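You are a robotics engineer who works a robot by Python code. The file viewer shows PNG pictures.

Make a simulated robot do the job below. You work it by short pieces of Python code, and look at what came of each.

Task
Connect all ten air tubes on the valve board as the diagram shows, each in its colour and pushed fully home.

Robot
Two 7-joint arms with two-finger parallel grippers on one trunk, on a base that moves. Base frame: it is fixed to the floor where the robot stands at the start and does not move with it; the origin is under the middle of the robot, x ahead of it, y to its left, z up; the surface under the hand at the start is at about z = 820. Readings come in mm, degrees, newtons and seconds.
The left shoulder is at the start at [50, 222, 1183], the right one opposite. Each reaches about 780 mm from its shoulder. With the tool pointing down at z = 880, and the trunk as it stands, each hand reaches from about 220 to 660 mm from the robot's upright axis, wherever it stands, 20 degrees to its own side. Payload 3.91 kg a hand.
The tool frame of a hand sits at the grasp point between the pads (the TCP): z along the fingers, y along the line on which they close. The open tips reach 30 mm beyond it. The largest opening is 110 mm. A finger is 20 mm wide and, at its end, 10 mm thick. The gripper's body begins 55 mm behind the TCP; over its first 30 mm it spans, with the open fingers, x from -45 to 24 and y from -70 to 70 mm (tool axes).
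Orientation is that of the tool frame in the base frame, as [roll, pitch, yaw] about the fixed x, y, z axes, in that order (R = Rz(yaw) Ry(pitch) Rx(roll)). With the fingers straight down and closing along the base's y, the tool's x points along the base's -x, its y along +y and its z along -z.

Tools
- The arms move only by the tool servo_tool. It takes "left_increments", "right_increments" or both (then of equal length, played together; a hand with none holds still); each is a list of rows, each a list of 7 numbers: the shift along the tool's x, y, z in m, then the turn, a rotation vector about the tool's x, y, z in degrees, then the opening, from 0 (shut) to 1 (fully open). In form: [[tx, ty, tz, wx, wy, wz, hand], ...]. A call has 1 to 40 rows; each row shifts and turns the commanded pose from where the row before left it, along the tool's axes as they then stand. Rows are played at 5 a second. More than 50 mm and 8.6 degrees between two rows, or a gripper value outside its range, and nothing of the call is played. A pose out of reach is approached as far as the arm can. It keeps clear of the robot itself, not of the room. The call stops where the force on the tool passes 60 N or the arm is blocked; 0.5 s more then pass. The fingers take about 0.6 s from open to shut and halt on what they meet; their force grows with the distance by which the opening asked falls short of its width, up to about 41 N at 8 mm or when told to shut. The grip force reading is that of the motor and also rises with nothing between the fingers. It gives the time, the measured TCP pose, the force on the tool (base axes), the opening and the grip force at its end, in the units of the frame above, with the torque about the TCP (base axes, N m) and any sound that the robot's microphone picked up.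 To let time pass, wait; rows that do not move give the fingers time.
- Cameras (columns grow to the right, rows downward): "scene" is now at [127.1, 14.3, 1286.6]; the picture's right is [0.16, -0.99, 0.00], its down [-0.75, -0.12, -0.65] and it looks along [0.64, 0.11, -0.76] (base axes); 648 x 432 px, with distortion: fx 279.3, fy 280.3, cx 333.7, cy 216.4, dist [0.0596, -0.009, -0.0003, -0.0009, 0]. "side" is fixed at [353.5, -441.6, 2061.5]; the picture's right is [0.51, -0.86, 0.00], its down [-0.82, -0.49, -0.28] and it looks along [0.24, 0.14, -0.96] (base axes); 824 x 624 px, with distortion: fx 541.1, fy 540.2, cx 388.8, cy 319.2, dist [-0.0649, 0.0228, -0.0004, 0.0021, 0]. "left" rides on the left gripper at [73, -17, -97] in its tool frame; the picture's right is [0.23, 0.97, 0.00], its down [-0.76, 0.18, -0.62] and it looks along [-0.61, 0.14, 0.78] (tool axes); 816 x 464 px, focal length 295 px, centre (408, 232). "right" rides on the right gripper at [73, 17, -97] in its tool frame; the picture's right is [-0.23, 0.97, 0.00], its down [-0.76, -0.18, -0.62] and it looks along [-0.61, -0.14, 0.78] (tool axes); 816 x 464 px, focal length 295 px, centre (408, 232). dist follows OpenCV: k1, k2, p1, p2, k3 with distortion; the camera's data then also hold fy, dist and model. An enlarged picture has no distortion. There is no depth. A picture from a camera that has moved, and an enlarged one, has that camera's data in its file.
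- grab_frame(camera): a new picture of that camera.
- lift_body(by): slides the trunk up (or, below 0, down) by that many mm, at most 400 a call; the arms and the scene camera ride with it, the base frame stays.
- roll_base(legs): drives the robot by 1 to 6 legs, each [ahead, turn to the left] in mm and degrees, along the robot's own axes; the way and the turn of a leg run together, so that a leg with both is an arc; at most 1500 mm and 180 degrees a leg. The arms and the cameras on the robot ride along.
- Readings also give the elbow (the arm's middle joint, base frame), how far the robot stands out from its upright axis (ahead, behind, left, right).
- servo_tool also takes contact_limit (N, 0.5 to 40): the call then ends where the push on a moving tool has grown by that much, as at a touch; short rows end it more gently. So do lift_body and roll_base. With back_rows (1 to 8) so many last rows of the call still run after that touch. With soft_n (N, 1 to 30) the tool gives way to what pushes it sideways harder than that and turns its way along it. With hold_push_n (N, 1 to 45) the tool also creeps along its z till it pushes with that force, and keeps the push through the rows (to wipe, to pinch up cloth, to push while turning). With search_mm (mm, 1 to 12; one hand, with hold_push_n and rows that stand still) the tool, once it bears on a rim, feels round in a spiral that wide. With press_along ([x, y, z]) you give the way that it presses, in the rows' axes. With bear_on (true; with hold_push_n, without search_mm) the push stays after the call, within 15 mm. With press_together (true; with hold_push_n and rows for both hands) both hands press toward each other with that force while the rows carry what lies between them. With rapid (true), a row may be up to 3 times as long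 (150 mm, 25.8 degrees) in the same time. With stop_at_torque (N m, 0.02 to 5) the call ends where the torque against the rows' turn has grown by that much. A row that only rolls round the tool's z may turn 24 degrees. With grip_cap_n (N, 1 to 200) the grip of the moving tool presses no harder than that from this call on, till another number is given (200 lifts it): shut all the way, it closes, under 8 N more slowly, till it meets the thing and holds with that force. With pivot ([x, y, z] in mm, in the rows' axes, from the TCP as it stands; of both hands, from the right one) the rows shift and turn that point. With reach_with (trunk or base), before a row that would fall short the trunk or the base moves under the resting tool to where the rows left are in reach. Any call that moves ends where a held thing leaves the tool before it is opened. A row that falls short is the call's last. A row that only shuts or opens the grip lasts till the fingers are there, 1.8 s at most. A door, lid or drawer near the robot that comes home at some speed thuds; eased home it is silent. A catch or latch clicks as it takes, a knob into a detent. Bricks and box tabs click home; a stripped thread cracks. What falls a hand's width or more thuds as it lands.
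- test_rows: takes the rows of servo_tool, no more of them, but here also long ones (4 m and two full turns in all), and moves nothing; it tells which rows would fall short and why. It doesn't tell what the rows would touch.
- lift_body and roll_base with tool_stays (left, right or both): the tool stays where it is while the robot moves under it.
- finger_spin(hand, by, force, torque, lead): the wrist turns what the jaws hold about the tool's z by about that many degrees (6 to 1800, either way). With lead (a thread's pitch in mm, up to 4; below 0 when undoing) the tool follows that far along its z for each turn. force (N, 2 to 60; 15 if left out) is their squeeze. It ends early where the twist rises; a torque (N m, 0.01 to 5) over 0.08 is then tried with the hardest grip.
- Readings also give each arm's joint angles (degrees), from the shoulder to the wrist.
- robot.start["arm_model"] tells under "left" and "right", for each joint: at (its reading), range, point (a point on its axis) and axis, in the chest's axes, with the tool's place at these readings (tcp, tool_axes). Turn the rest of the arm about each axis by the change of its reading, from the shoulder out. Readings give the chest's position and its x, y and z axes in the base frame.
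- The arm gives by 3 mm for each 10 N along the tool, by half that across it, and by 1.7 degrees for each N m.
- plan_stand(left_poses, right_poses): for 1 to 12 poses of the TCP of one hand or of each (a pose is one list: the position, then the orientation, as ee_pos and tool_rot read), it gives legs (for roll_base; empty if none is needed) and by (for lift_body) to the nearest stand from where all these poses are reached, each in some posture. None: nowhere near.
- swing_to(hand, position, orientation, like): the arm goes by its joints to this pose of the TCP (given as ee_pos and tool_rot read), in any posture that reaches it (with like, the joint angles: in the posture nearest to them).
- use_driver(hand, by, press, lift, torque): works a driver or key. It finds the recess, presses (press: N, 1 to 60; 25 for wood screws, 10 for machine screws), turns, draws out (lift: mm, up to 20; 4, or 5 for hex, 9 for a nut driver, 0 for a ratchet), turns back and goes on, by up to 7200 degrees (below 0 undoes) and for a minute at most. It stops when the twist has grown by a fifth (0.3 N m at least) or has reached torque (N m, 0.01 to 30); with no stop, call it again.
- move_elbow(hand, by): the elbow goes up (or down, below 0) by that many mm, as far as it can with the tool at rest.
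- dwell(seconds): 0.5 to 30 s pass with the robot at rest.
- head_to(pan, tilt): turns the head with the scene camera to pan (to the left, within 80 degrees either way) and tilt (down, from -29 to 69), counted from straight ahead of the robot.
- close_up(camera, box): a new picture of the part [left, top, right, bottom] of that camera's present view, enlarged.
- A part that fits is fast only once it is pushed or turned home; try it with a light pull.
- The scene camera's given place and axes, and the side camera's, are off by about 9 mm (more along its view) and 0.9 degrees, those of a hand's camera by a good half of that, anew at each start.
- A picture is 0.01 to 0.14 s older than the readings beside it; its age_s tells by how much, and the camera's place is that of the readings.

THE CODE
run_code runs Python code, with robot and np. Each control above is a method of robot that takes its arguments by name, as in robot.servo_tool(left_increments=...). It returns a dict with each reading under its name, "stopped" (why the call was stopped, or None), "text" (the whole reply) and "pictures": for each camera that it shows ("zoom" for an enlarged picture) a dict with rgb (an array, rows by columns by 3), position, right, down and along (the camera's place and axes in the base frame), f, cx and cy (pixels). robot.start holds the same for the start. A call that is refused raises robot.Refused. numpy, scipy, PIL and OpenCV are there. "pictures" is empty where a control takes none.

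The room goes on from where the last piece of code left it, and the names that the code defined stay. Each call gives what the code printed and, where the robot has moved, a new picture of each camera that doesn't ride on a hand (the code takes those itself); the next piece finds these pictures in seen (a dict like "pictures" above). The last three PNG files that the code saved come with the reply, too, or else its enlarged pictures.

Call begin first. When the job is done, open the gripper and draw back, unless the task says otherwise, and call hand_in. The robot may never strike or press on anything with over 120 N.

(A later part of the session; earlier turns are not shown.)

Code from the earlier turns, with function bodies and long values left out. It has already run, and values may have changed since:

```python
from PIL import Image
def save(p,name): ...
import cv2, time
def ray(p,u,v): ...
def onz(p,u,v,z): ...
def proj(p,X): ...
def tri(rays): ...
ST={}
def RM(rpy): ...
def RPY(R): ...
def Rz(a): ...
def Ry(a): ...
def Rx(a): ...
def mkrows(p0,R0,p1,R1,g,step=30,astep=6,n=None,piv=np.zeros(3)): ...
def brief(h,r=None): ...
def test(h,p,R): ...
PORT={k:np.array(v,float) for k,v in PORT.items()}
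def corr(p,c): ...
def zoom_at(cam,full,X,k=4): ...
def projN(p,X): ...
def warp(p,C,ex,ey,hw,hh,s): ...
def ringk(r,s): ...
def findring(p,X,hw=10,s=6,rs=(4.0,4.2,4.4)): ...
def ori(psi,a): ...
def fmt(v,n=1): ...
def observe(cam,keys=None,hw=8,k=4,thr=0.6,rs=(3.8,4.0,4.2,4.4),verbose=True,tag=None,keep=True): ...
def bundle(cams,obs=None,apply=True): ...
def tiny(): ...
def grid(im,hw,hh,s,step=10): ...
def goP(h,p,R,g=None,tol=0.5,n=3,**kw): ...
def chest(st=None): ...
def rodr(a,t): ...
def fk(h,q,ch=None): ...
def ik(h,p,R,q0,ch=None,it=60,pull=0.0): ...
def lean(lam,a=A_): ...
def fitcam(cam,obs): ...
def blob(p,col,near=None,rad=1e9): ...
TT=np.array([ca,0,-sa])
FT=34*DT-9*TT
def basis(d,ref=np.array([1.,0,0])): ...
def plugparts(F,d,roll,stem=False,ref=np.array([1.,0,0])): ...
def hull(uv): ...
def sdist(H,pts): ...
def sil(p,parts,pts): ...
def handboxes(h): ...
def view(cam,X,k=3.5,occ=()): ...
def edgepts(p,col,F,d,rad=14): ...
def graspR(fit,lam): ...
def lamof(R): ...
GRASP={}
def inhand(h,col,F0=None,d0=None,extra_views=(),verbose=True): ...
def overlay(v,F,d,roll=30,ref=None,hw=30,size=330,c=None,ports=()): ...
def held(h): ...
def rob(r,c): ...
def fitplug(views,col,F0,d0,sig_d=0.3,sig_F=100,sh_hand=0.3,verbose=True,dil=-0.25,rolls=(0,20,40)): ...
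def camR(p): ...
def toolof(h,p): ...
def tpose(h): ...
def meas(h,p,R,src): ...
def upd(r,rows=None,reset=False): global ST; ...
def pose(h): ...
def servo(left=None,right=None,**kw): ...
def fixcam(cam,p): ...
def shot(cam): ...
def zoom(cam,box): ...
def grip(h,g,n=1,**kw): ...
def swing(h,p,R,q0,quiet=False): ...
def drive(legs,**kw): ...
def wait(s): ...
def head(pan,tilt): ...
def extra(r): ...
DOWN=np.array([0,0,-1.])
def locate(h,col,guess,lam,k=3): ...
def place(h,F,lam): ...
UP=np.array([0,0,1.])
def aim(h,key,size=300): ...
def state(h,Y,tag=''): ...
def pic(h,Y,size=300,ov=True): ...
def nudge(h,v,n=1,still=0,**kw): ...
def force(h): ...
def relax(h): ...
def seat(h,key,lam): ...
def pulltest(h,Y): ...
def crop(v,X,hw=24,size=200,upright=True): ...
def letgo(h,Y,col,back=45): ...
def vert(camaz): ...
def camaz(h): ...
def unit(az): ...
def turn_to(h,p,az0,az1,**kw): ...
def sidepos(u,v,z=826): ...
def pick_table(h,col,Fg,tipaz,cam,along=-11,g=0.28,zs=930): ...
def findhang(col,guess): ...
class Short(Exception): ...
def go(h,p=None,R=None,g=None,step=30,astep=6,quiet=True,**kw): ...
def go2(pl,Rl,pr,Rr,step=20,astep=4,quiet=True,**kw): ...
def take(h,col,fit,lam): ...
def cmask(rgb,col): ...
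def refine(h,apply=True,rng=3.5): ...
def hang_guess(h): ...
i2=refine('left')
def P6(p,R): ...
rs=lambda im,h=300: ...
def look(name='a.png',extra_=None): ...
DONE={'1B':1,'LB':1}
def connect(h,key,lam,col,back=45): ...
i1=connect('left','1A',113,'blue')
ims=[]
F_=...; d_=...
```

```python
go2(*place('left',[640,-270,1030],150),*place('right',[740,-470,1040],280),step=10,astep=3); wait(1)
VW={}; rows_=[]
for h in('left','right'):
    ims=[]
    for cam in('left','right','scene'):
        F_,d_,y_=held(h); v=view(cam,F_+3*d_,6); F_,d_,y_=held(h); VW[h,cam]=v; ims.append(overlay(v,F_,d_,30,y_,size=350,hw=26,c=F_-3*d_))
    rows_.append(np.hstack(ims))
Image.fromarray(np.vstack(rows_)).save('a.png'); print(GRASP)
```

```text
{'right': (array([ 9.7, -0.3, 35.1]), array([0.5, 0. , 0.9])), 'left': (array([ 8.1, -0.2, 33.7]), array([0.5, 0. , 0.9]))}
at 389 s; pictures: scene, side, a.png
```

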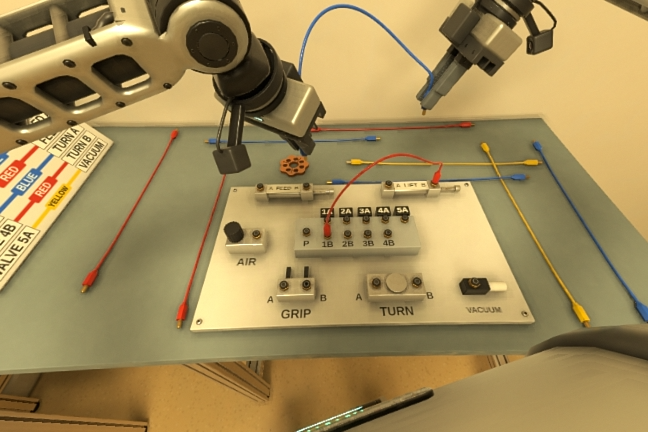

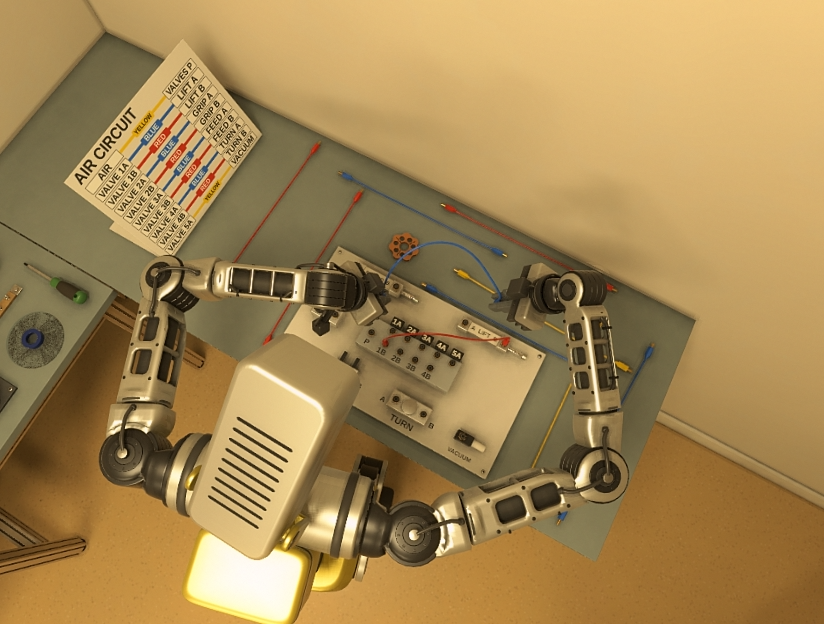

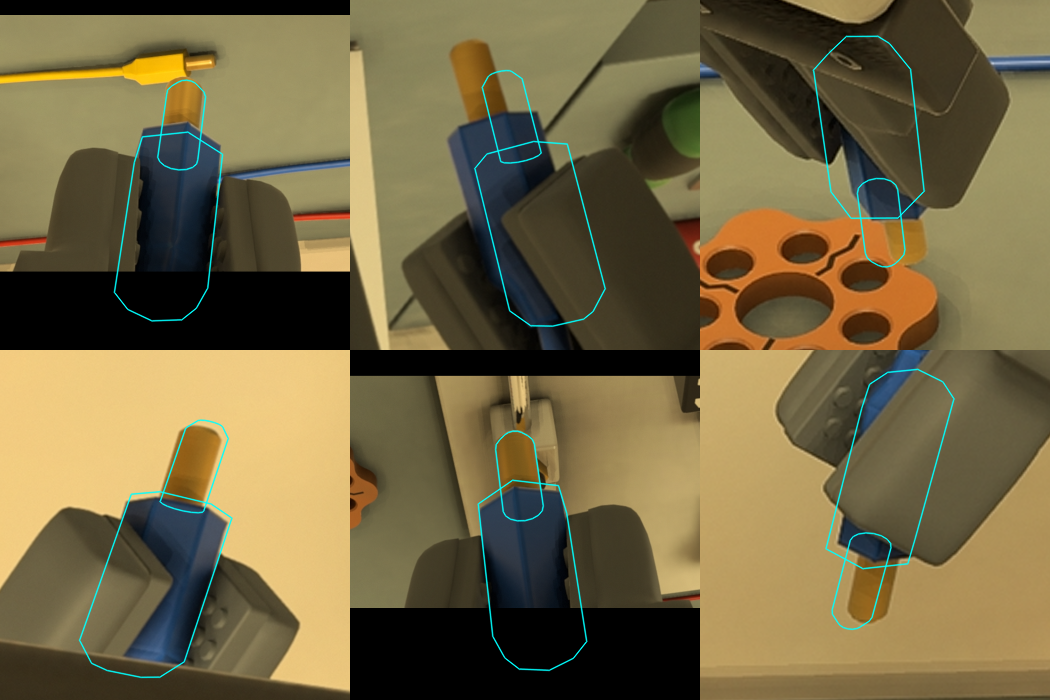

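```python
from scipy.optimize import minimize
from scipy.ndimage import map_coordinates
def feats(v,s):
    L=np.log(cv2.GaussianBlur(v['rgb'].astype(np.float32),(0,0),s)+8)
    return np.stack([(L[...,2]-L[...,1])*1.0,(L[...,0]-L[...,1])*1.5,L[...,1]*0.5],-1)
def hitbox(o,X,lo,hi):
    d=X-o; d=np.where(np.abs(d)<1e-9,1e-9,d); a=(lo-o)/d; b=(hi-o)/d
    t0=np.minimum(a,b).max(1); t1=np.maximum(a,b).min(1); return (t0<t1)&(t0<1)&(t1>0)
def totool(v,p,R):
    q=dict(v); q['position']=R.T@(v['position']-p)
    for k in('right','down','along'): q[k]=R.T@v[k]
    return q
def pframe(x):
    Q=Ry(x[3])@Rx(x[4]); return np.array(x[:3]),Q
def samples(v,x,roll=30):
    F,Q=pframe(x); parts=plugparts(F,Q[:,2],roll,True,Q[:,1]); hx=parts[0][:12]; st=parts[3]; out=[]
    sc=v['f']/((F-v['position'])@v['along']); Hh=hull(projN(v,hx)); Hs=hull(projN(v,st)); behind=(F-v['position'])@Q[:,2]>0
    for part,kind in((hx,0),(st,1)):
        uv=projN(v,part); idx=cv2.convexHull(uv.astype(np.float32),returnPoints=False)[:,0]; c=uv[idx].mean(0)
        for i,j in zip(idx,np.roll(idx,-1)):
            e=uv[j]-uv[i]; l=np.linalg.norm(e)
            if l<1e-3: continue
            n=np.array([e[1],-e[0]])/l; n*=np.sign(n@(uv[i]-c)); k=max(1,int(l/sc/0.4))
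            for t in (np.arange(k)+.5)/k: out.append(np.r_[part[i]+(part[j]-part[i])*t,n,l/sc/k,kind])
    S=np.array(out); X=S[:,:3]; uv=projN(v,X); loc=(X-F)@Q; keep=loc[:,2]>-14
    keep&=np.where(S[:,6]==1,(sdist(Hh,uv)>1.5*sc)&(loc[:,2]>1.5),True)
    for sg in(1,-1):
        lo=np.array([-11.5,min(sg*4.2,sg*18),-55]); hi=np.array([11.5,max(sg*4.2,sg*18),31.5])
        keep&=~hitbox(v['position'],X+(X-v['position'])*(0.15 if v.get('own') else 0),lo,hi)
    keep&=~hitbox(v['position'],X,np.array([-46,-54,-130.]),np.array([25,54,-54.]))
    H,W=v['rgb'].shape[:2]; keep&=(uv[:,0]>5)&(uv[:,0]<W-5)&(uv[:,1]>5)&(uv[:,1]<H-5)
    return loc[keep],S[keep,3:5],S[keep,5],S[keep,6],sc
def escore(v,ft,S,x,sh,dl,cap=0.45):
    loc,N,w,kind,sc=S; F,Q=pframe(x); uv=projN(v,F+loc@Q.T)+sh*sc
    P=np.vstack([uv-N*dl,uv+N*dl]); f=np.stack([map_coordinates(ft[...,c],[P[:,1],P[:,0]],order=1,mode='nearest') for c in range(3)],-1)
    fi,fo=f[:len(uv)],f[len(uv):]; D=np.linalg.norm(fi-fo,axis=-1); D=cap*np.tanh(D/cap)
    D=D*np.where(kind==1,1/(1+np.exp((fi[:,0]+0.6)*6)),1)
    return (D*w).sum()
Y0={'left':0.,'right':0.}
def heldfit(h,views,x0=None,sig_y=0.3,verbose=True,sig_p=4.):
    Ft,dt=GRASP[h]; x0=np.r_[Ft,np.degrees(np.arctan2(dt[0],dt[2])),0] if x0 is None else np.array(x0,float)
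    own=views[0]; ray_=Ft-own['position']; ray_/=np.linalg.norm(ray_); B=np.stack([ray_,np.cross([0,1,0],ray_),[0,1,0]],1)
    def X(z): return np.r_[x0[:3]+B@z[:3],x0[3]+z[3],z[4]]
    def prior(z):
        x=X(z); return 0.25*(((x[1]-Y0[h])/sig_y)**2+(z[0]/sig_p)**2+(z[1]/sig_p)**2+(z[3]/10)**2+(z[4]/0.7)**2+((z[5:]/SG)**2).sum())/2
    SG=np.repeat([1.5 if v['cam']=='scene' else 0.8 for v in views[1:]],2); best=None
    def cost(z,FT_,SS,dls):
        x=X(z); sh=np.r_[0,0,z[5:]].reshape(-1,2)
        return prior(z)-sum(escore(v,f,S,x,s,dl) for v,f,S,s,dl in zip(views,FT_,SS,sh,dls))
    scs=[v['f']/((Ft-v['position'])@v['along']) for v in views]; nz=5+2*(len(views)-1)
    FT1=[feats(v,0.45*s) for v,s in zip(views,scs)]; FT2=[feats(v,max(1,0.12*s)) for v,s in zip(views,scs)]
    SS=[samples(v,x0) for v in views]; cand=[]
    for dp in(-4,0,4,8):
        for du in np.arange(-4,4.1,1):
            for da in(-10,-5,0,5):
                z=np.zeros(nz); z[0]=dp; z[1]=du; z[3]=da; z[2]=Y0[h]-X(z)[1]; cand.append((cost(z,FT1,SS,[0.7*s for s in scs]),z))
    cand.sort(key=lambda c:c[0]); st=np.r_[2,.5,.3,3,.5,np.ones(nz-5)*.5]
    for c,z in cand[:3]:
        for FT_,k in((FT1,0.6),(FT2,0.22)):
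            SS=[samples(v,X(z)) for v in views]
            s=minimize(lambda u:cost(u*st,FT_,SS,[max(1.5,k*q) for q in scs]),z/st,method='BFGS',options=dict(eps=0.03,maxiter=30,gtol=1e-2)); z=s.x*st
        if best is None or s.fun<best[0]: best=(s.fun,z,SS)
    z=best[1]; x=X(z); F,Q=pframe(x); sh=np.r_[0,0,z[5:]].reshape(-1,2)
    q=[round(escore(v,f,S,x,s,max(1.5,.22*c))/max(S[2].sum(),1),2) for v,f,S,s,c in zip(views,FT2,best[2],sh,scs)]
    if verbose: print('held',h,fmt(x),'moved(ray,perp,a)',fmt(z[[0,1,3]]),'shifts',fmt(z[5:]),'q',q,'len',[round(S[2].sum()) for S in best[2]])
    return F,Q[:,2],np.hstack([overlay(v,F,Q[:,2],30,Q[:,1],size=200,hw=18,c=F+2*Q[:,2]) for v in views]),q
def tviews(h,cams):
    out=[]
    for cam in cams:
        F_,d_,y_=held(h); v=view(cam,F_+3*d_,6); v=totool(v,*pose(h)); v['own']=cam==h; out.append(v)
    return out
rows_=[]; t=time.time()
for h,o in(('left','right'),('right','left')):
    vs=tviews(h,[h,o,'scene']); VW[h]=vs
    F,d_,im,q=heldfit(h,vs,sig_y=1.5); F1,d1,im1,q=heldfit(h,vs[:1],sig_y=1.5); rows_.append(np.hstack([im,im1]))
print(time.time()-t); Image.fromarray(np.vstack(rows_)).save('a.png')
```

```text
held left [6.6, 0.0, 39.3, 26.0, -0.3] moved(ray,perp,a) [5.7, 1.2, -2.9] shifts [-0.3, -0.2, 0.5, -0.9] q [np.float64(0.31), np.float64(0.31), np.float64(0.3)] len [31, 56, 29]
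held left [6.3, 0.1, 39.8, 27.1, 0.2] moved(ray,perp,a) [6.3, 1.2, -1.7] shifts [] q [np.float64(0.32)] len [32]
held right [9.8, -0.1, 33.3, 33.1, -0.0] moved(ray,perp,a) [-1.7, -0.7, 3.0] shifts [0.5, -0.4, 0.5, 0.2] q [np.float64(0.3), np.float64(0.31), np.float64(0.31)] len [33, 45, 26]
held right [8.6, -0.4, 36.5, 35.1, -0.1] moved(ray,perp,a) [1.7, -0.5, 5.1] shifts [] q [np.float64(0.31)] len [34]
16.715909481048584
at 389 s; pictures: a.png
```

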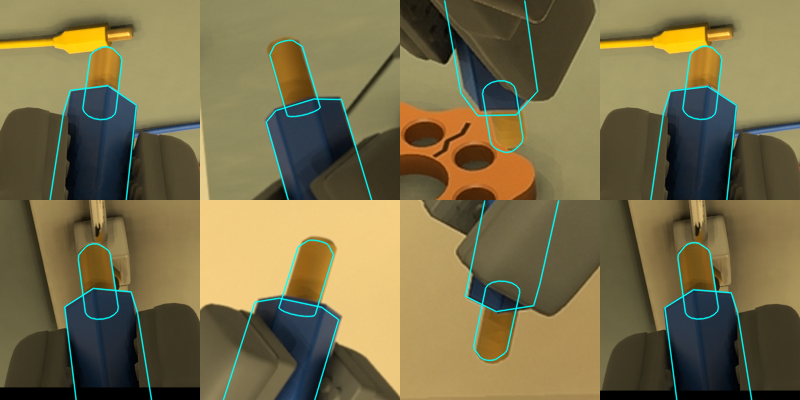

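```python
Y0.update(left=0.0,right=-0.1)
def remeasure(h,cams=None,sig_p=3.):
    vs=tviews(h,cams or [h]); F,d_,im,q=heldfit(h,vs,sig_y=0.12,sig_p=sig_p,verbose=False)
    old=GRASP[h]; a=lambda d:np.degrees(np.arctan2(d[0],d[2]))
    print('held',h,fmt(F),'a %.1f'%a(d_),'change',fmt(F-old[0]),'%.1f'%(a(d_)-a(old[1])),fmt(q,2))
    if q[0]>0.15: d_[1]=0; GRASP[h]=(F,d_/np.linalg.norm(d_))
    else: print('  (not used)')
    return im
def seat(h,key,lam,cams=None):
    go(h,*place(h,PORT[key]+UP*27,lam),step=8,contact_limit=6)
    if ST['stopped']: raise RuntimeError('contact on approach')
    i0=remeasure(h,cams)
    go(h,*place(h,PORT[key]+UP*22,lam),step=4,contact_limit=6)
    sc,Y,i1=aim(h,key,200)
    if sc<0.6 or ST['stopped']: Image.fromarray(np.hstack([i0,i1])).save('b.png'); raise RuntimeError('no ring / contact')
    go(h,*place(h,Y+UP*18,lam),step=4)
    sc2,Y2,i1=aim(h,key,200)
    if sc2>0.7 and np.linalg.norm(Y2-Y)<2: Y=Y2
    go(h,*place(h,Y+UP*15,lam),step=3)
    r=servo(**{h:[[0,0,0,0,0,0,0]]*3},hold_push_n=24,search_mm=3,press_along=[float(x) for x in GRASP[h][1]])
    txt=[l for l in r['text'].split('\n') if 'first touch' in l or 'heard' in l]; print(' ',txt)
    snap='snap' in r['text'].split('heard:')[-1] if 'heard:' in r['text'] else False
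    shot(h); state(h,Y,'in'); i2=pic(h,Y,200)
    return snap,Y,np.hstack([i0,i1,i2])
remeasure('left',['left','right','scene']); remeasure('right',['right','left','scene'])
go2(*place('left',PORT['1A']+[3,0,45],113),*place('right',PORT['LA']+[8,0,50],312),step=10,astep=3)
i1=connect('left','1A',113,'blue')
i2=connect('right','LA',312,'blue')
look(extra_=rs(np.hstack([i1,i2]),133))
```

```text
held left [6.6, -0.0, 39.1] a 25.9 change [-1.5, 0.2, 5.4] -2.9 [0.31, 0.31, 0.3]
held right [9.8, -0.1, 33.3] a 33.1 change [0.1, 0.2, -1.8] 3.1 [0.3, 0.31, 0.31]
held left [6.9, 0.0, 39.0] a 25.0 change [0.3, 0.0, -0.1] -0.9 [0.33]
1A ring score 0.93 off [-1.1, 0.2] tip-ring [1.7, 0.2, 9.2]
1A ring score 0.64 off [-0.3, 0.0] tip-ring [-0.6, 0.6, 4.8]
  ['the left tool went since the first touch: [-0.3, 0.5, -6.3]', 'heard: snap']
in face-port [0.8, 0.4, 0.1] F [-1.0, 0.4, 2.8] M [0.03, 0.08, 0.01] w 10.9 | stopped in row 3 (left hand): it sank and bears again, or is held from
pull [-3.2, -0.3, -7.4] push [-2.8, 2.0, 4.8]
relaxed face-port [0.8, -1.2, -0.3] F [1.2, -1.1, 2.3] M [-0.04, 0.0, 0.02] w 10.9 | 
held right [9.5, -0.2, 34.0] a 34.7 change [-0.3, -0.1, 0.7] 1.6 [0.32]
LA ring score 0.85 off [1.2, -0.1] tip-ring [-1.5, -0.2, 8.9]
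LA ring score 0.79 off [1.0, -0.3] tip-ring [0.3, -0.4, 5.1]
  ['the right tool went since the first touch: [0.8, -0.4, -6.2]', 'heard: snap']
in face-port [0.3, 0.7, -1.0] F [-2.3, -0.7, 2.9] M [-0.02, 0.04, 0.01] w 11.2 | stopped in row 3 (right hand): it sank and bears again, or is held fro
pull [-2.5, 1.1, -6.8] push [-4.8, -2.1, 6.3]
relaxed face-port [0.8, 1.1, -1.1] F [-1.2, 2.3, 1.7] M [0.11, -0.02, -0.02] w 11.2 |
at 434 s; pictures: scene, side, a.png
```

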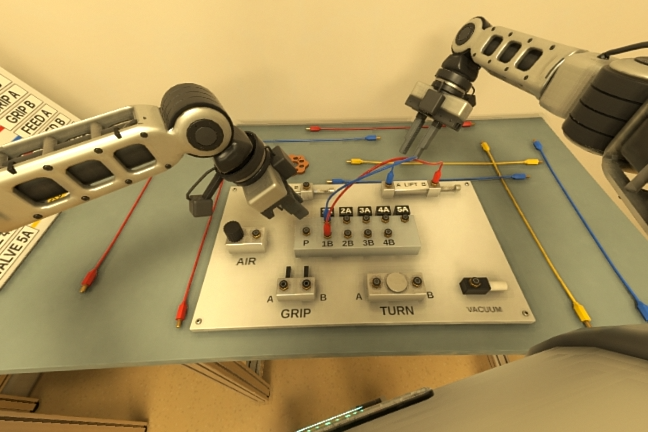

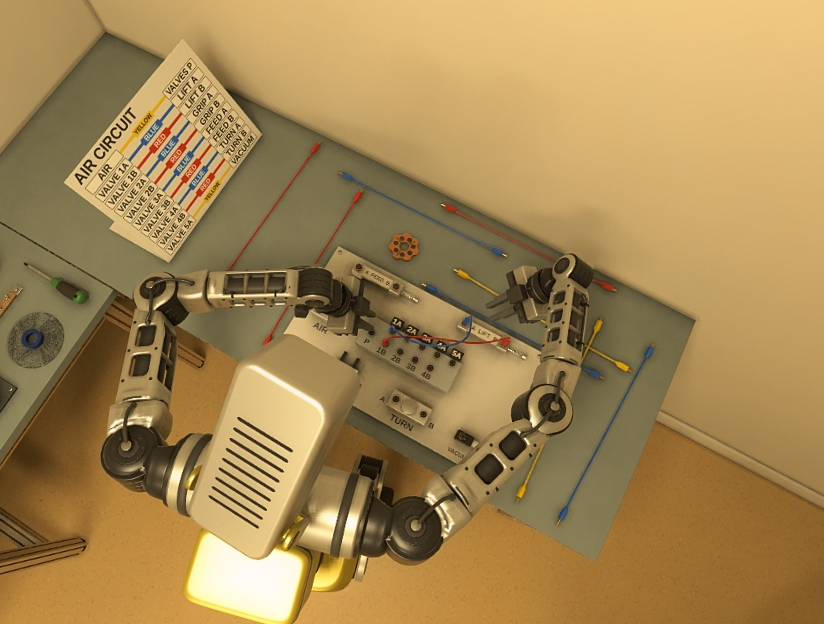

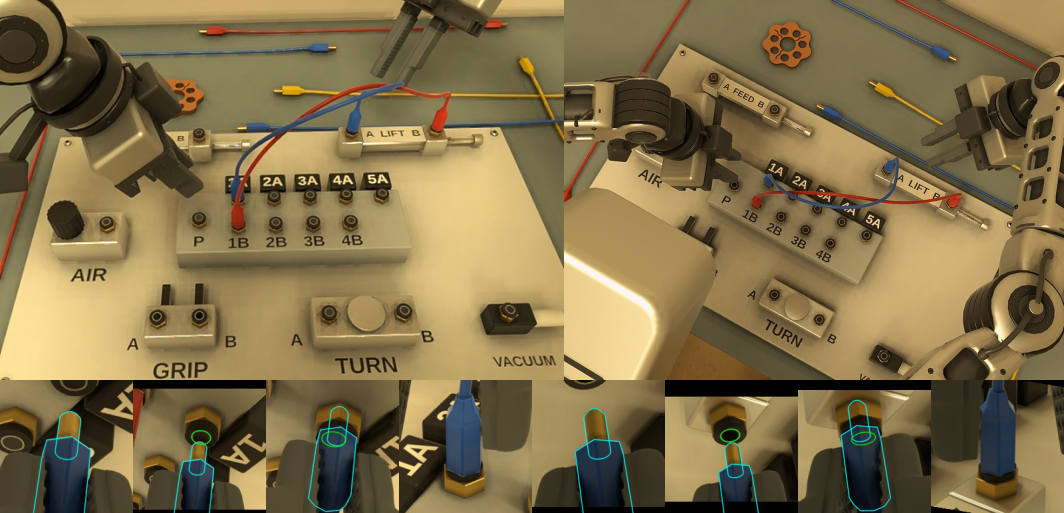

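```python
go2([520,-170,960],lean(130,45),[740,-580,1060],lean(300,30))
save(view('left',np.array([640,-360,920.]),1.6),'a.png')
zs=view('scene',np.array([650,-390,940.]),3.5); zd=view('side',np.array([650,-390,940.]),6)
Image.fromarray(np.hstack([rs(zs['rgb'],400),rs(zd['rgb'],400)])).save('b.png')
```

```text
at 436 s; pictures: scene, side, a.png, b.png
```

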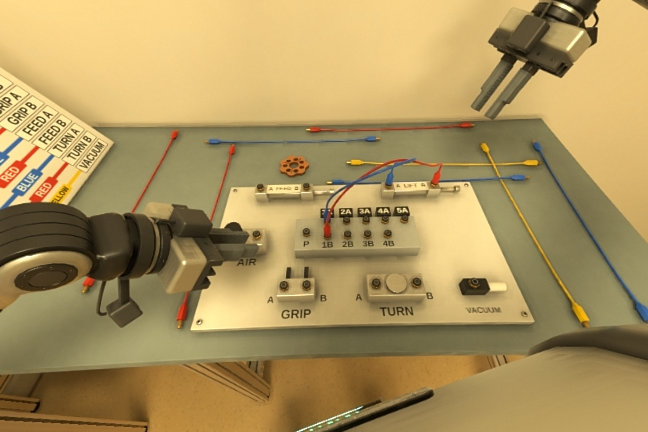

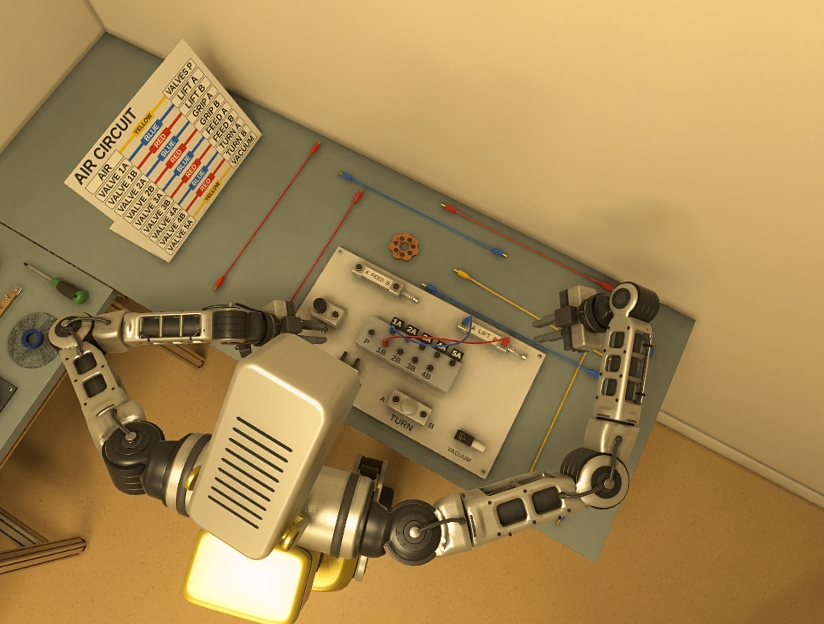

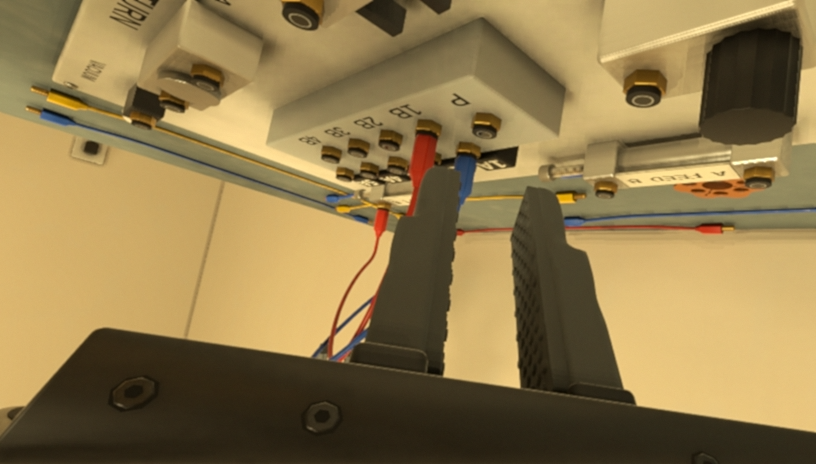

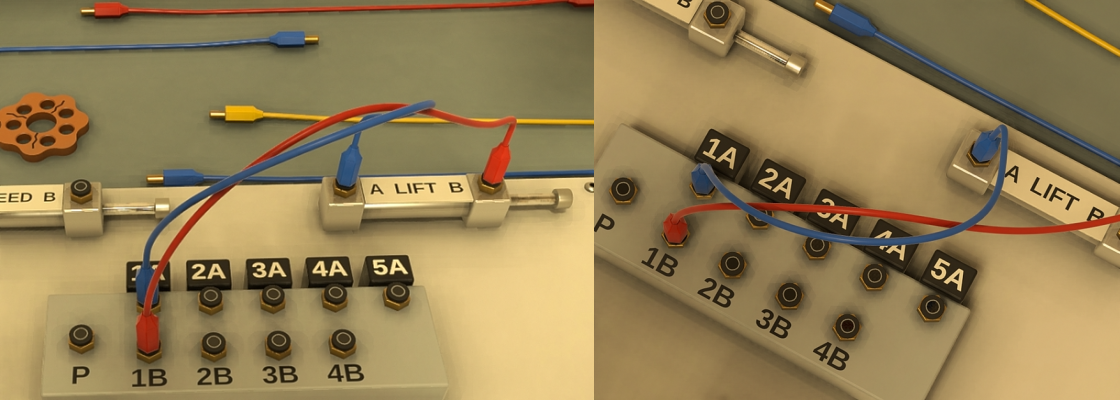

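```python
zk1=view('left',np.array([595,-135,895.]),4)
go2([500,-90,1060],lean(110,20),[660,-640,1070],lean(280,20))
zk2=view('scene',np.array([595,-150,890.]),6); zk3=view('side',np.array([595,-150,890.]),6)
drive([[0,-16]]); head(-10,52)
zx=view('scene',np.array([830,-730,826.]),4)
Image.fromarray(np.hstack([grid(warp(z,np.array([595,-150,zz]),[0,-1,0],[-1,0,0],40,40,4),40,40,4) for z in(zk1,zk2,zk3) for zz in (900.,)])).save('a.png'); save(zx,'b.png')
print(sidepos(520,501),sidepos(600,319))
```

```text
base [191.7, -326.1, 0.9] None
[ 451.8 -732.   826. ] [ 919.4 -709.   826. ]
at 441 s; pictures: scene, side, a.png, b.png
```

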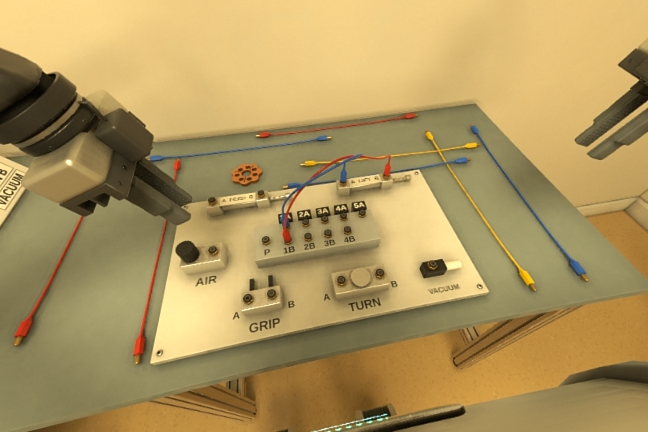

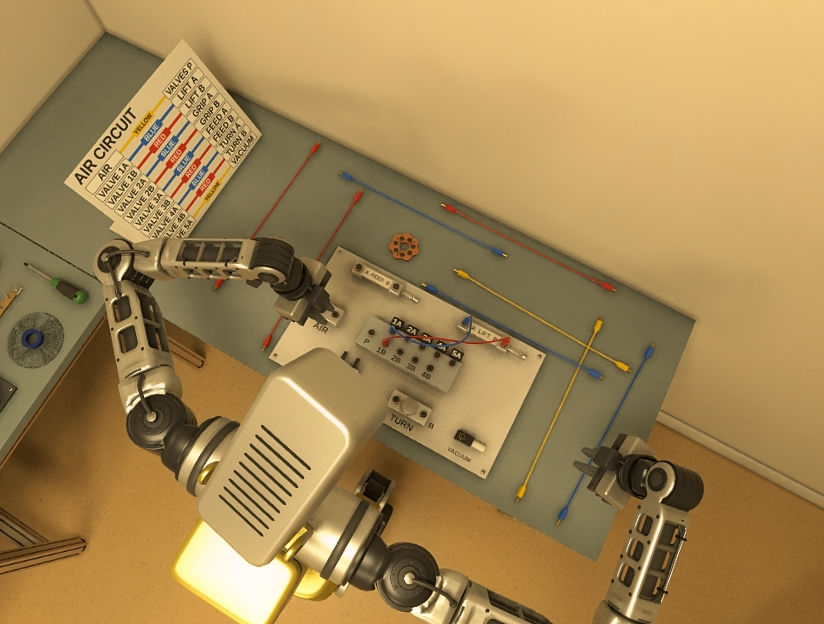

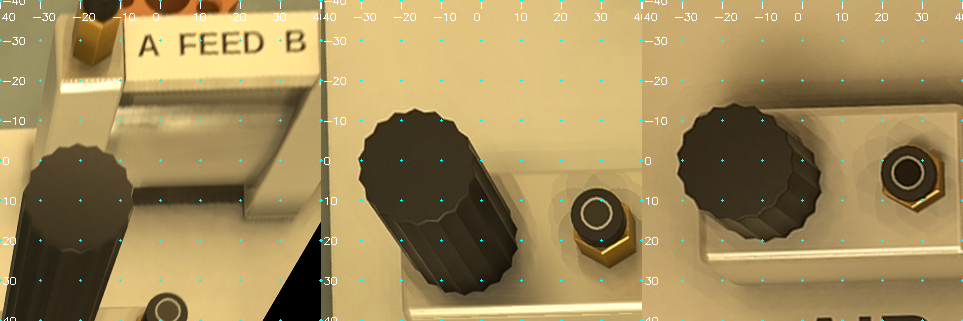

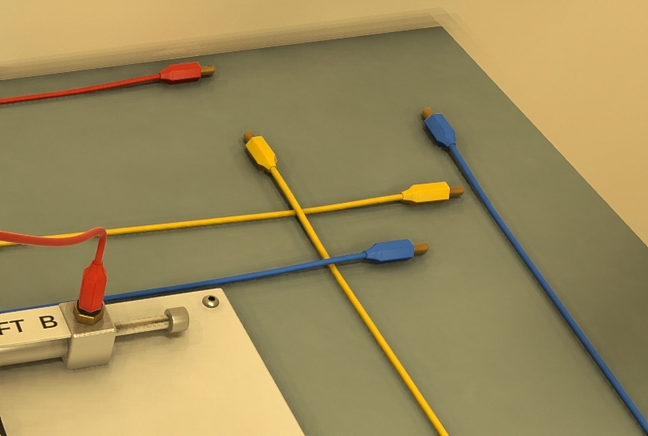

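```python
def joints(): print('qL',fmt(ST['left_joint angles'],0),'qR',fmt(ST['right_joint angles'],0))
go2([590,-100,1080],lean(100,20),[640,-700,1070],vert(250))
drive([[-130,0]])
go('right',[500,-720,1000],vert(183)); joints()
im=pick_table('right','yellow',[465,-731,826],183,183); joints()
Image.fromarray(im).save('a.png')
```

```text
base [53.8, -329.8, 1.1] None
qL [82.0, 63.0, -66.0, 113.0, 103.0, -89.0, -30.0] qR [77.0, 70.0, -73.0, 94.0, 86.0, -95.0, 22.0]
blob [470.7, -724.7, 826.0]
fit F [459.0, -725.1, 825.1] d [-0.999, -0.03, 0.011] roll 28 [(185, 0.89, [-0.0, 0.1, -0.3])]
width 12.4 40.8 [-0.1, 0.4, 1.0]
qL [82.0, 63.0, -66.0, 113.0, 103.0, -89.0, -30.0] qR [61.0, 71.0, -82.0, 94.0, 79.0, -72.0, 24.0]
at 452 s; pictures: scene, side, a.png
```

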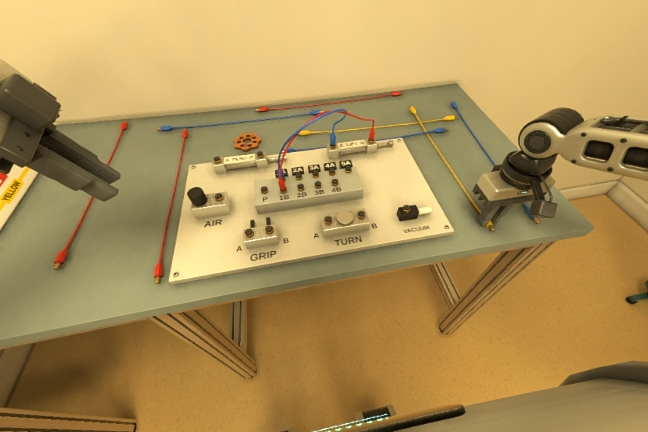

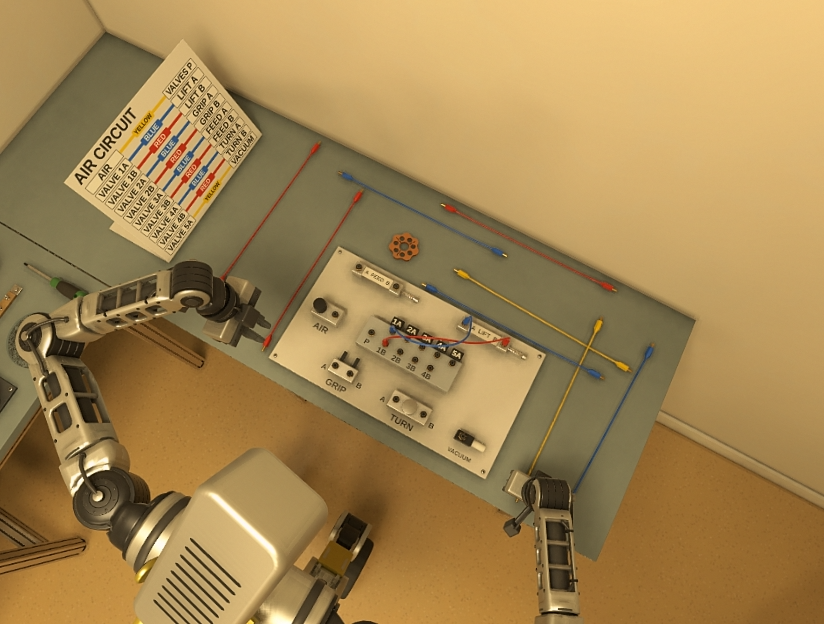

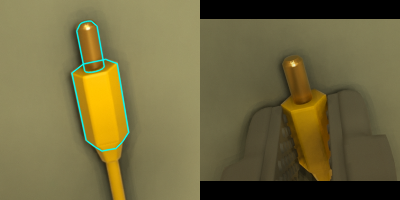

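```python
drive([[-60,0]])
go('right',[420,-722,950],step=10); joints()
a=view('scene',np.array([760,-730,826.]),3)['rgb']
go('right',[440,-715,1130],step=15)
b=view('scene',np.array([680,-730,826.]),3)['rgb']
go('right',[440,-705,1275],step=15); wait(1); joints()
Image.fromarray(np.hstack([rs(a),rs(b)])).save('a.png')
```

```text
base [-4.4, -328.0, 0.8] None
qL [83.0, 63.0, -66.0, 112.0, 104.0, -90.0, -30.0] qR [72.0, 74.0, -76.0, 99.0, 85.0, -88.0, 24.0]
qL [83.0, 63.0, -67.0, 113.0, 104.0, -90.0, -30.0] qR [140.0, 50.0, -115.0, 68.0, 114.0, -115.0, 16.0]
at 462 s; pictures: scene, side, a.png
```

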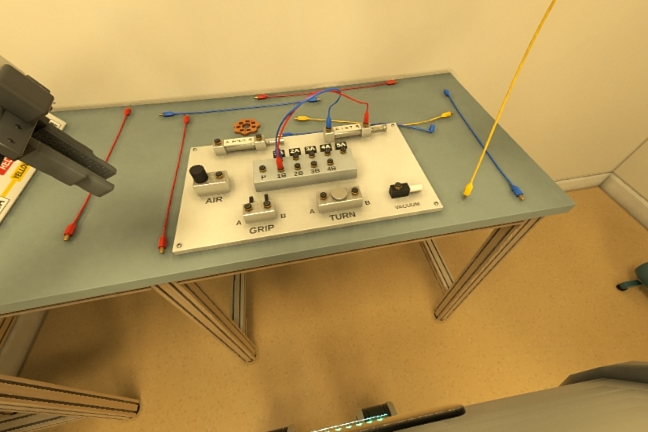

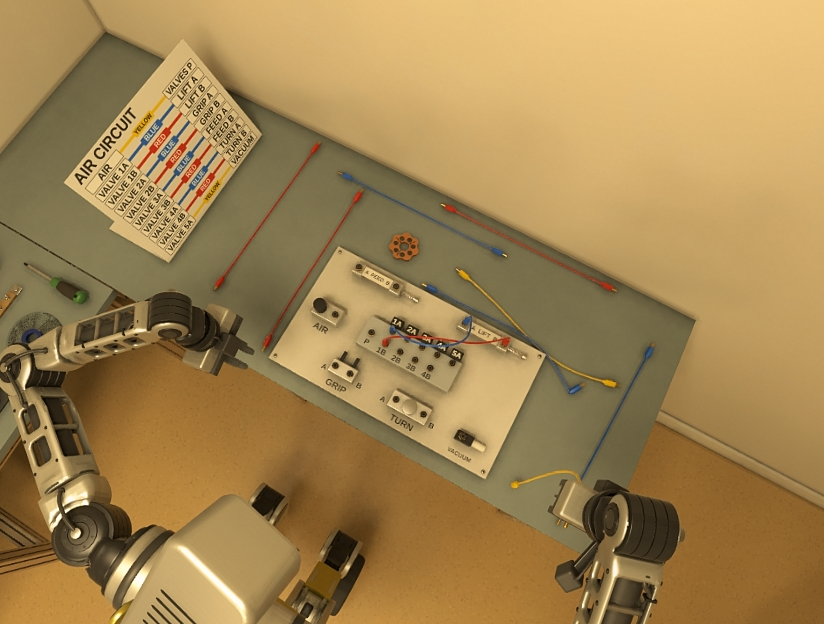

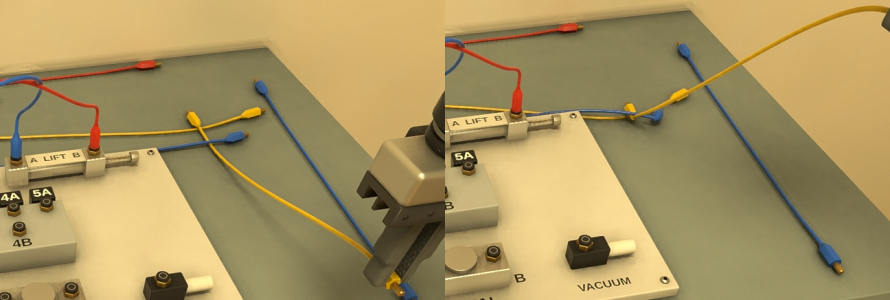

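```python
_edge0=edgepts
def edgepts(p,col,F,d,rad=14):
    pts,sc=_edge0(p,col,F,d,rad)
    if col=='yellow' and len(pts):
        st=plugparts(F,d,0,True)[3]; hx=plugparts(F,d,0,True)[0]
        keep=~((sdist(hull(projN(p,st)),pts)<2.0*sc)&(sdist(hull(projN(p,hx)),pts)>-3*sc)); pts=pts[keep]
    return pts,sc
OTHER={'left':'right','right':'left'}; YC=-327
OUT={'left':90,'right':270}; SGN={'left':1,'right':-1}
def present(h,z=1250): return np.array([325,YC+SGN[h]*115,z])
def first_take(h,col,off=None):
    o=OTHER[h]; p,R=pose(h); wait(1.5)
    G=findhang(col,p+(unit(OUT[o])*85 if off is None else off)+[0,0,-415]); G0=p+(unit(OUT[o])*85 if off is None else off)+[0,0,-415]; print('guess',fmt(G))
    lam=OUT[o]+SGN[o]*12
    ft=locate(o,col,G,lam); im=take(o,col,ft,lam); i2=remeasure(o); joints()
    return np.hstack([ft['im'],im,i2])
def swap(h,col,cam=None):
    o=OTHER[h]; cam=OUT[h] if cam is None else cam
    go(o,[330,YC+SGN[o]*45,980],lean(OUT[o],18),step=15)
    tg={h:([335,YC+SGN[h]*165,1070],vert(cam)),o:([330,YC+SGN[o]*115,1190],vert(OUT[o]))}
    go2(*tg['left'],*tg['right'],step=15,astep=3)
    grip(h,0.5); wait(0.5)
    go(h,[365,YC+SGN[h]*205,1075],step=15)
    go(o,present(o,1235),vert(OUT[o]),step=15); joints()
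def second_take(h,col,dlam=0):
    o=OTHER[h]; lam=OUT[h]+dlam
    go(h,[365,YC+SGN[h]*140,980],lean(OUT[h]+SGN[h]*10))
    wait(1); G=findhang(col,hang_guess(o)); print('guess',fmt(G))
    ft=locate(h,col,G,OUT[h]+SGN[h]*10); im=take(h,col,ft,lam); i2=remeasure(h); joints()
    return np.hstack([ft['im'],im,i2])
def carry(z=1080,lamL=100,lamR=260,x=350,half=115):
    go2(*place('left',[x,YC+half,z],lamL),*place('right',[x,YC-half,z],lamR),step=15,astep=3)
drive([[-40,0]]); head(0,50)
go('right',[345,-680,1265],vert(215),step=12,astep=3); joints()
go('right',present('right'),vert(268),step=15,astep=3); joints()
go('left',[370,-170,1000],lean(100))
im=first_take('right','yellow'); Image.fromarray(im).save('a.png')
```

```text
base [-45.6, -326.2, 0.9] None
qL [83.0, 63.0, -67.0, 113.0, 104.0, -90.0, -30.0] qR [146.0, 58.0, -114.0, 88.0, 118.0, -116.0, -5.0]
qL [83.0, 63.0, -67.0, 113.0, 104.0, -90.0, -30.0] qR [138.0, 32.0, -102.0, 96.0, 131.0, -101.0, -23.0]
guess [335.2, -387.3, 834.9]
blob [332.5, -372.3, 828.0] [0.5, 0.5]
fit F [332.2, -372.1, 817.8] d [0.01, -0.028, -1.0] roll 33 [(115, 1.0, [0.0, -0.2, -0.3]), (152, 0.79, [-0.0, 0.2, -0.2])]
pre [10.9, 1.7, 33.2] [0.504, -0.003, 0.864] [(137, 0.82, [-0.1, 0.0, -0.3])]
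pre [9.7, -0.4, 33.8] [0.504, 0.003, 0.863] [(128, 0.87, [-0.0, 0.1, -0.2])]
lam 87 width 10.9 gf 41.3
held left [9.9, 0.1, 34.1] a 33.6 change [0.2, 0.1, 0.3] 3.3 [0.36]
qL [59.0, 26.0, -85.0, 101.0, 72.0, -56.0, -23.0] qR [138.0, 32.0, -102.0, 96.0, 131.0, -101.0, -23.0]
at 489 s; pictures: scene, side, a.png
```

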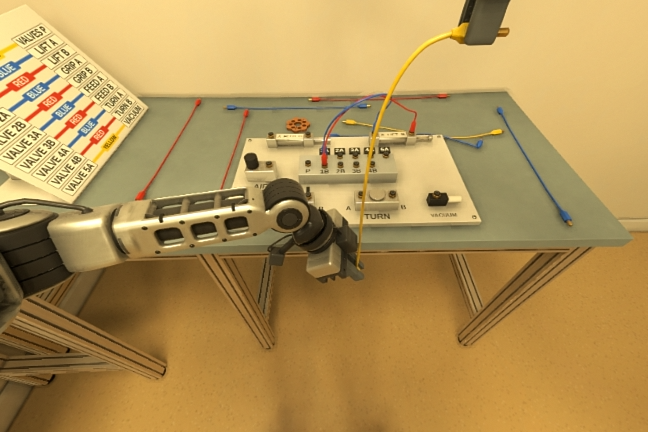

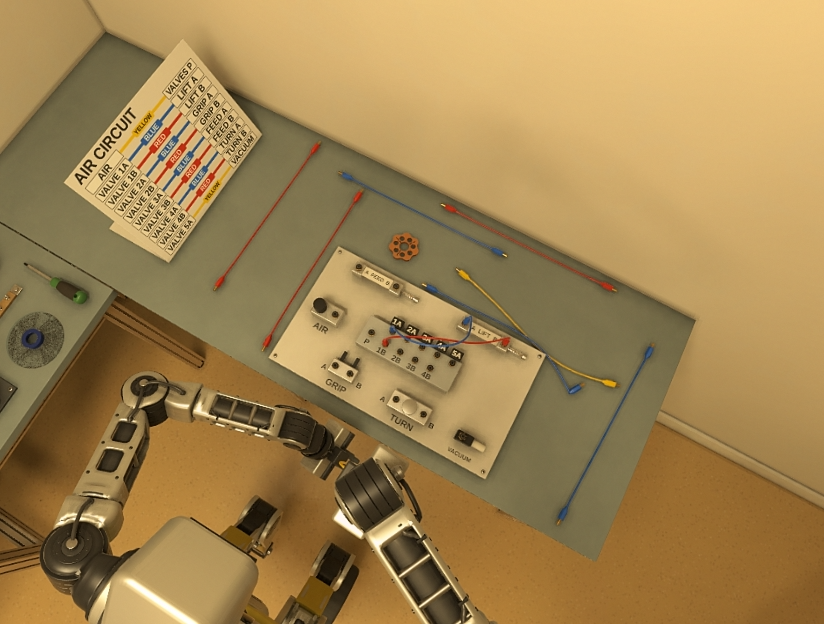

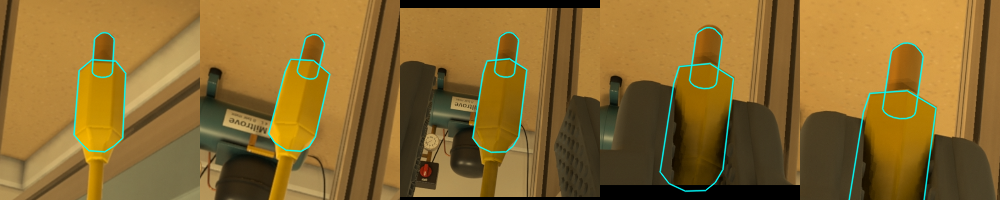

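```python
def present(h,z=1272): return np.array([315,YC+SGN[h]*115,z])
swap('right','yellow')
im=second_take('right','yellow'); Image.fromarray(im).save('a.png')
carry(1060,110,250)
```

```text
qL [126.0, 33.0, -88.0, 100.0, 125.0, -105.0, -19.0] qR [122.0, 49.0, -114.0, 111.0, 110.0, -84.0, -33.0]
guess [344.0, -355.9, 857.1]
blob [320.3, -344.9, 869.4] [0.6, 0.6]
fit F [318.6, -328.1, 856.7] d [0.044, 0.099, -0.994] roll 53 [(118, 0.97, [-0.1, 0.2, -0.5]), (179, 0.49, [0.1, -0.2, -0.3])]
pre [8.9, -0.7, 34.7] [0.499, -0.003, 0.866] [(0, 0.0, [0.0, 0.0, -0.2])]
Traceback (most recent call last):
  File "code61", line 4, in <module>
    im=second_take('right','yellow'); Image.fromarray(im).save('a.png')
  File "code60", line 30, in second_take
    ft=locate(h,col,G,OUT[h]+SGN[h]*10); im=take(h,col,ft,lam); i2=remeasure(h); joints()
                                            ~~~~^^^^^^^^^^^^^^
  File "code44", line 35, in take
    Image.fromarray(f2['im']).save('a.png'); raise RuntimeError('bad fit')
                                             ^^^^^^^^^^^^^^^^^^^^^^^^^^^^^
RuntimeError: bad fit
at 513 s; pictures: scene, side, a.png
```

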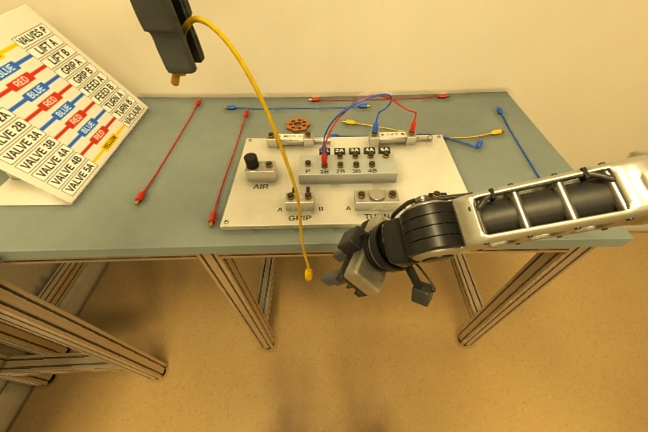

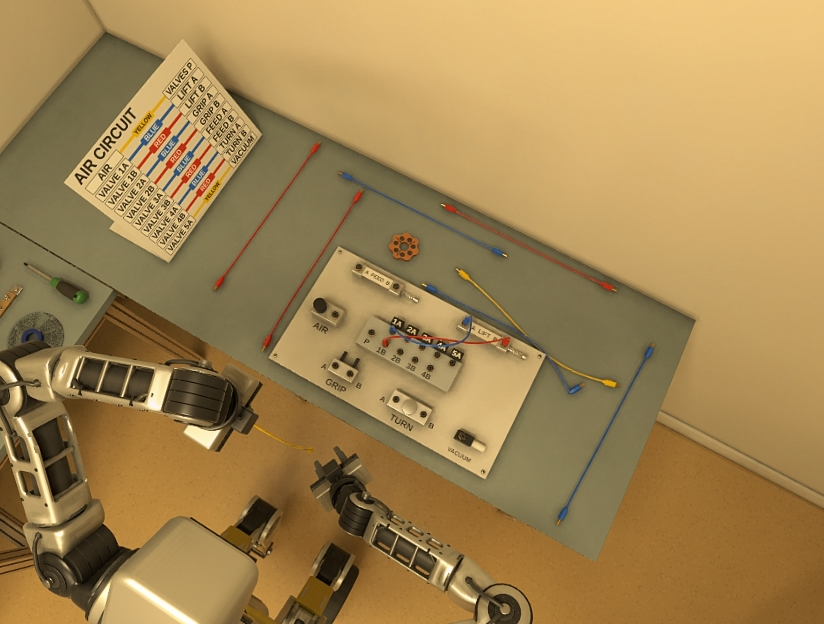

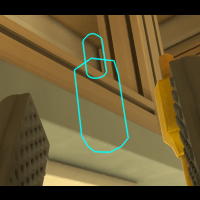

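```python
def locate(h,col,guess,lam):
    R=lean(lam); t=R@TT; y=R[:,1]; guess=np.array(guess,float); rays=[]; Z=[]
    for s in(1,-1):
        go(h,guess+t*85+y*30*s+[0,0,35]-R@FT,R,g=1); wait(1.0 if s==1 else 0.5)
        z=view(h,guess,2.5); b,w=blob(z,col,proj(z,guess),150); rays.append(ray(z,*b)); Z.append((z,b,w))
    X,e=tri(rays); dep=[6.5*z['f']/w for z,b,w in Z]; print('blob',fmt(X),fmt(e),'depth by size',fmt(dep,0),round(np.linalg.norm(X-rays[0][0])))
    if max(e)>3 or np.linalg.norm(X-guess)>60 or not(0.7<dep[0]/np.linalg.norm(X-rays[0][0])<1.5):
        Image.fromarray(np.hstack([rs(cv2.circle(z['rgb'].copy(),tuple(int(q) for q in b),30,(0,255,0),2)) for z,b,w in Z])).save('a.png'); raise RuntimeError('blob doubtful')
    F=X+[0,0,-10]; V=[]
    for s in(-1,1):
        go(h,F+t*48+y*33*s+[0,0,30]-R@FT,R); wait(0.5); V.append(view(h,F-10*DOWN,3.5,(h,)))
    ft=fitplug(V,col,F,DOWN,sig_d=0.15)
    if min(q[1] for q in ft['q'])<0.7: Image.fromarray(ft['im']).save('a.png'); raise RuntimeError('fit doubtful')
    return ft
def first_take(h,col,off=None):
    o=OTHER[h]; p,R=pose(h); wait(1.5)
    G=p+(unit(OUT[o])*75 if off is None else off)+[0,0,-420]; print('guess',fmt(G))
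    lam=OUT[o]+SGN[o]*12
    ft=locate(o,col,G,lam); im=take(o,col,ft,lam); i2=remeasure(o); joints()
    return np.hstack([ft['im'],im,i2])
def second_take(h,col,dlam=0):
    o=OTHER[h]; lam=OUT[h]+dlam
    go(h,[355,YC+SGN[h]*130,980],lean(OUT[h]+SGN[h]*10))
    wait(1); G=hang_guess(o); print('guess',fmt(G))
    ft=locate(h,col,G,OUT[h]+SGN[h]*10); im=take(h,col,ft,lam); i2=remeasure(h); joints()
    return np.hstack([ft['im'],im,i2])
im=second_take('right','yellow'); Image.fromarray(im).save('a.png')
carry(1060,110,250)
```

```text
guess [316.2, -284.1, 857.0]
blob [312.7, -282.6, 857.4] [0.2, 0.2] depth by size [223.0, 201.0] 227
fit F [313.8, -279.8, 844.4] d [0.029, 0.057, -0.998] roll 10 [(129, 0.97, [0.0, -0.2, -0.2]), (123, 0.9, [-0.0, 0.2, -0.3])]
pre [10.7, -0.0, 34.2] [0.512, -0.004, 0.859] [(130, 0.95, [-0.1, 0.0, -0.2])]
lam 290 width 11.0 gf 41.5
held right [11.1, -0.2, 31.7] a 31.6 change [0.4, -0.2, -2.5] 0.8 [0.36]
qL [126.0, 34.0, -89.0, 101.0, 124.0, -104.0, -19.0] qR [89.0, 21.0, -118.0, 102.0, 105.0, -33.0, -43.0]
at 531 s; pictures: scene, side, a.png
```

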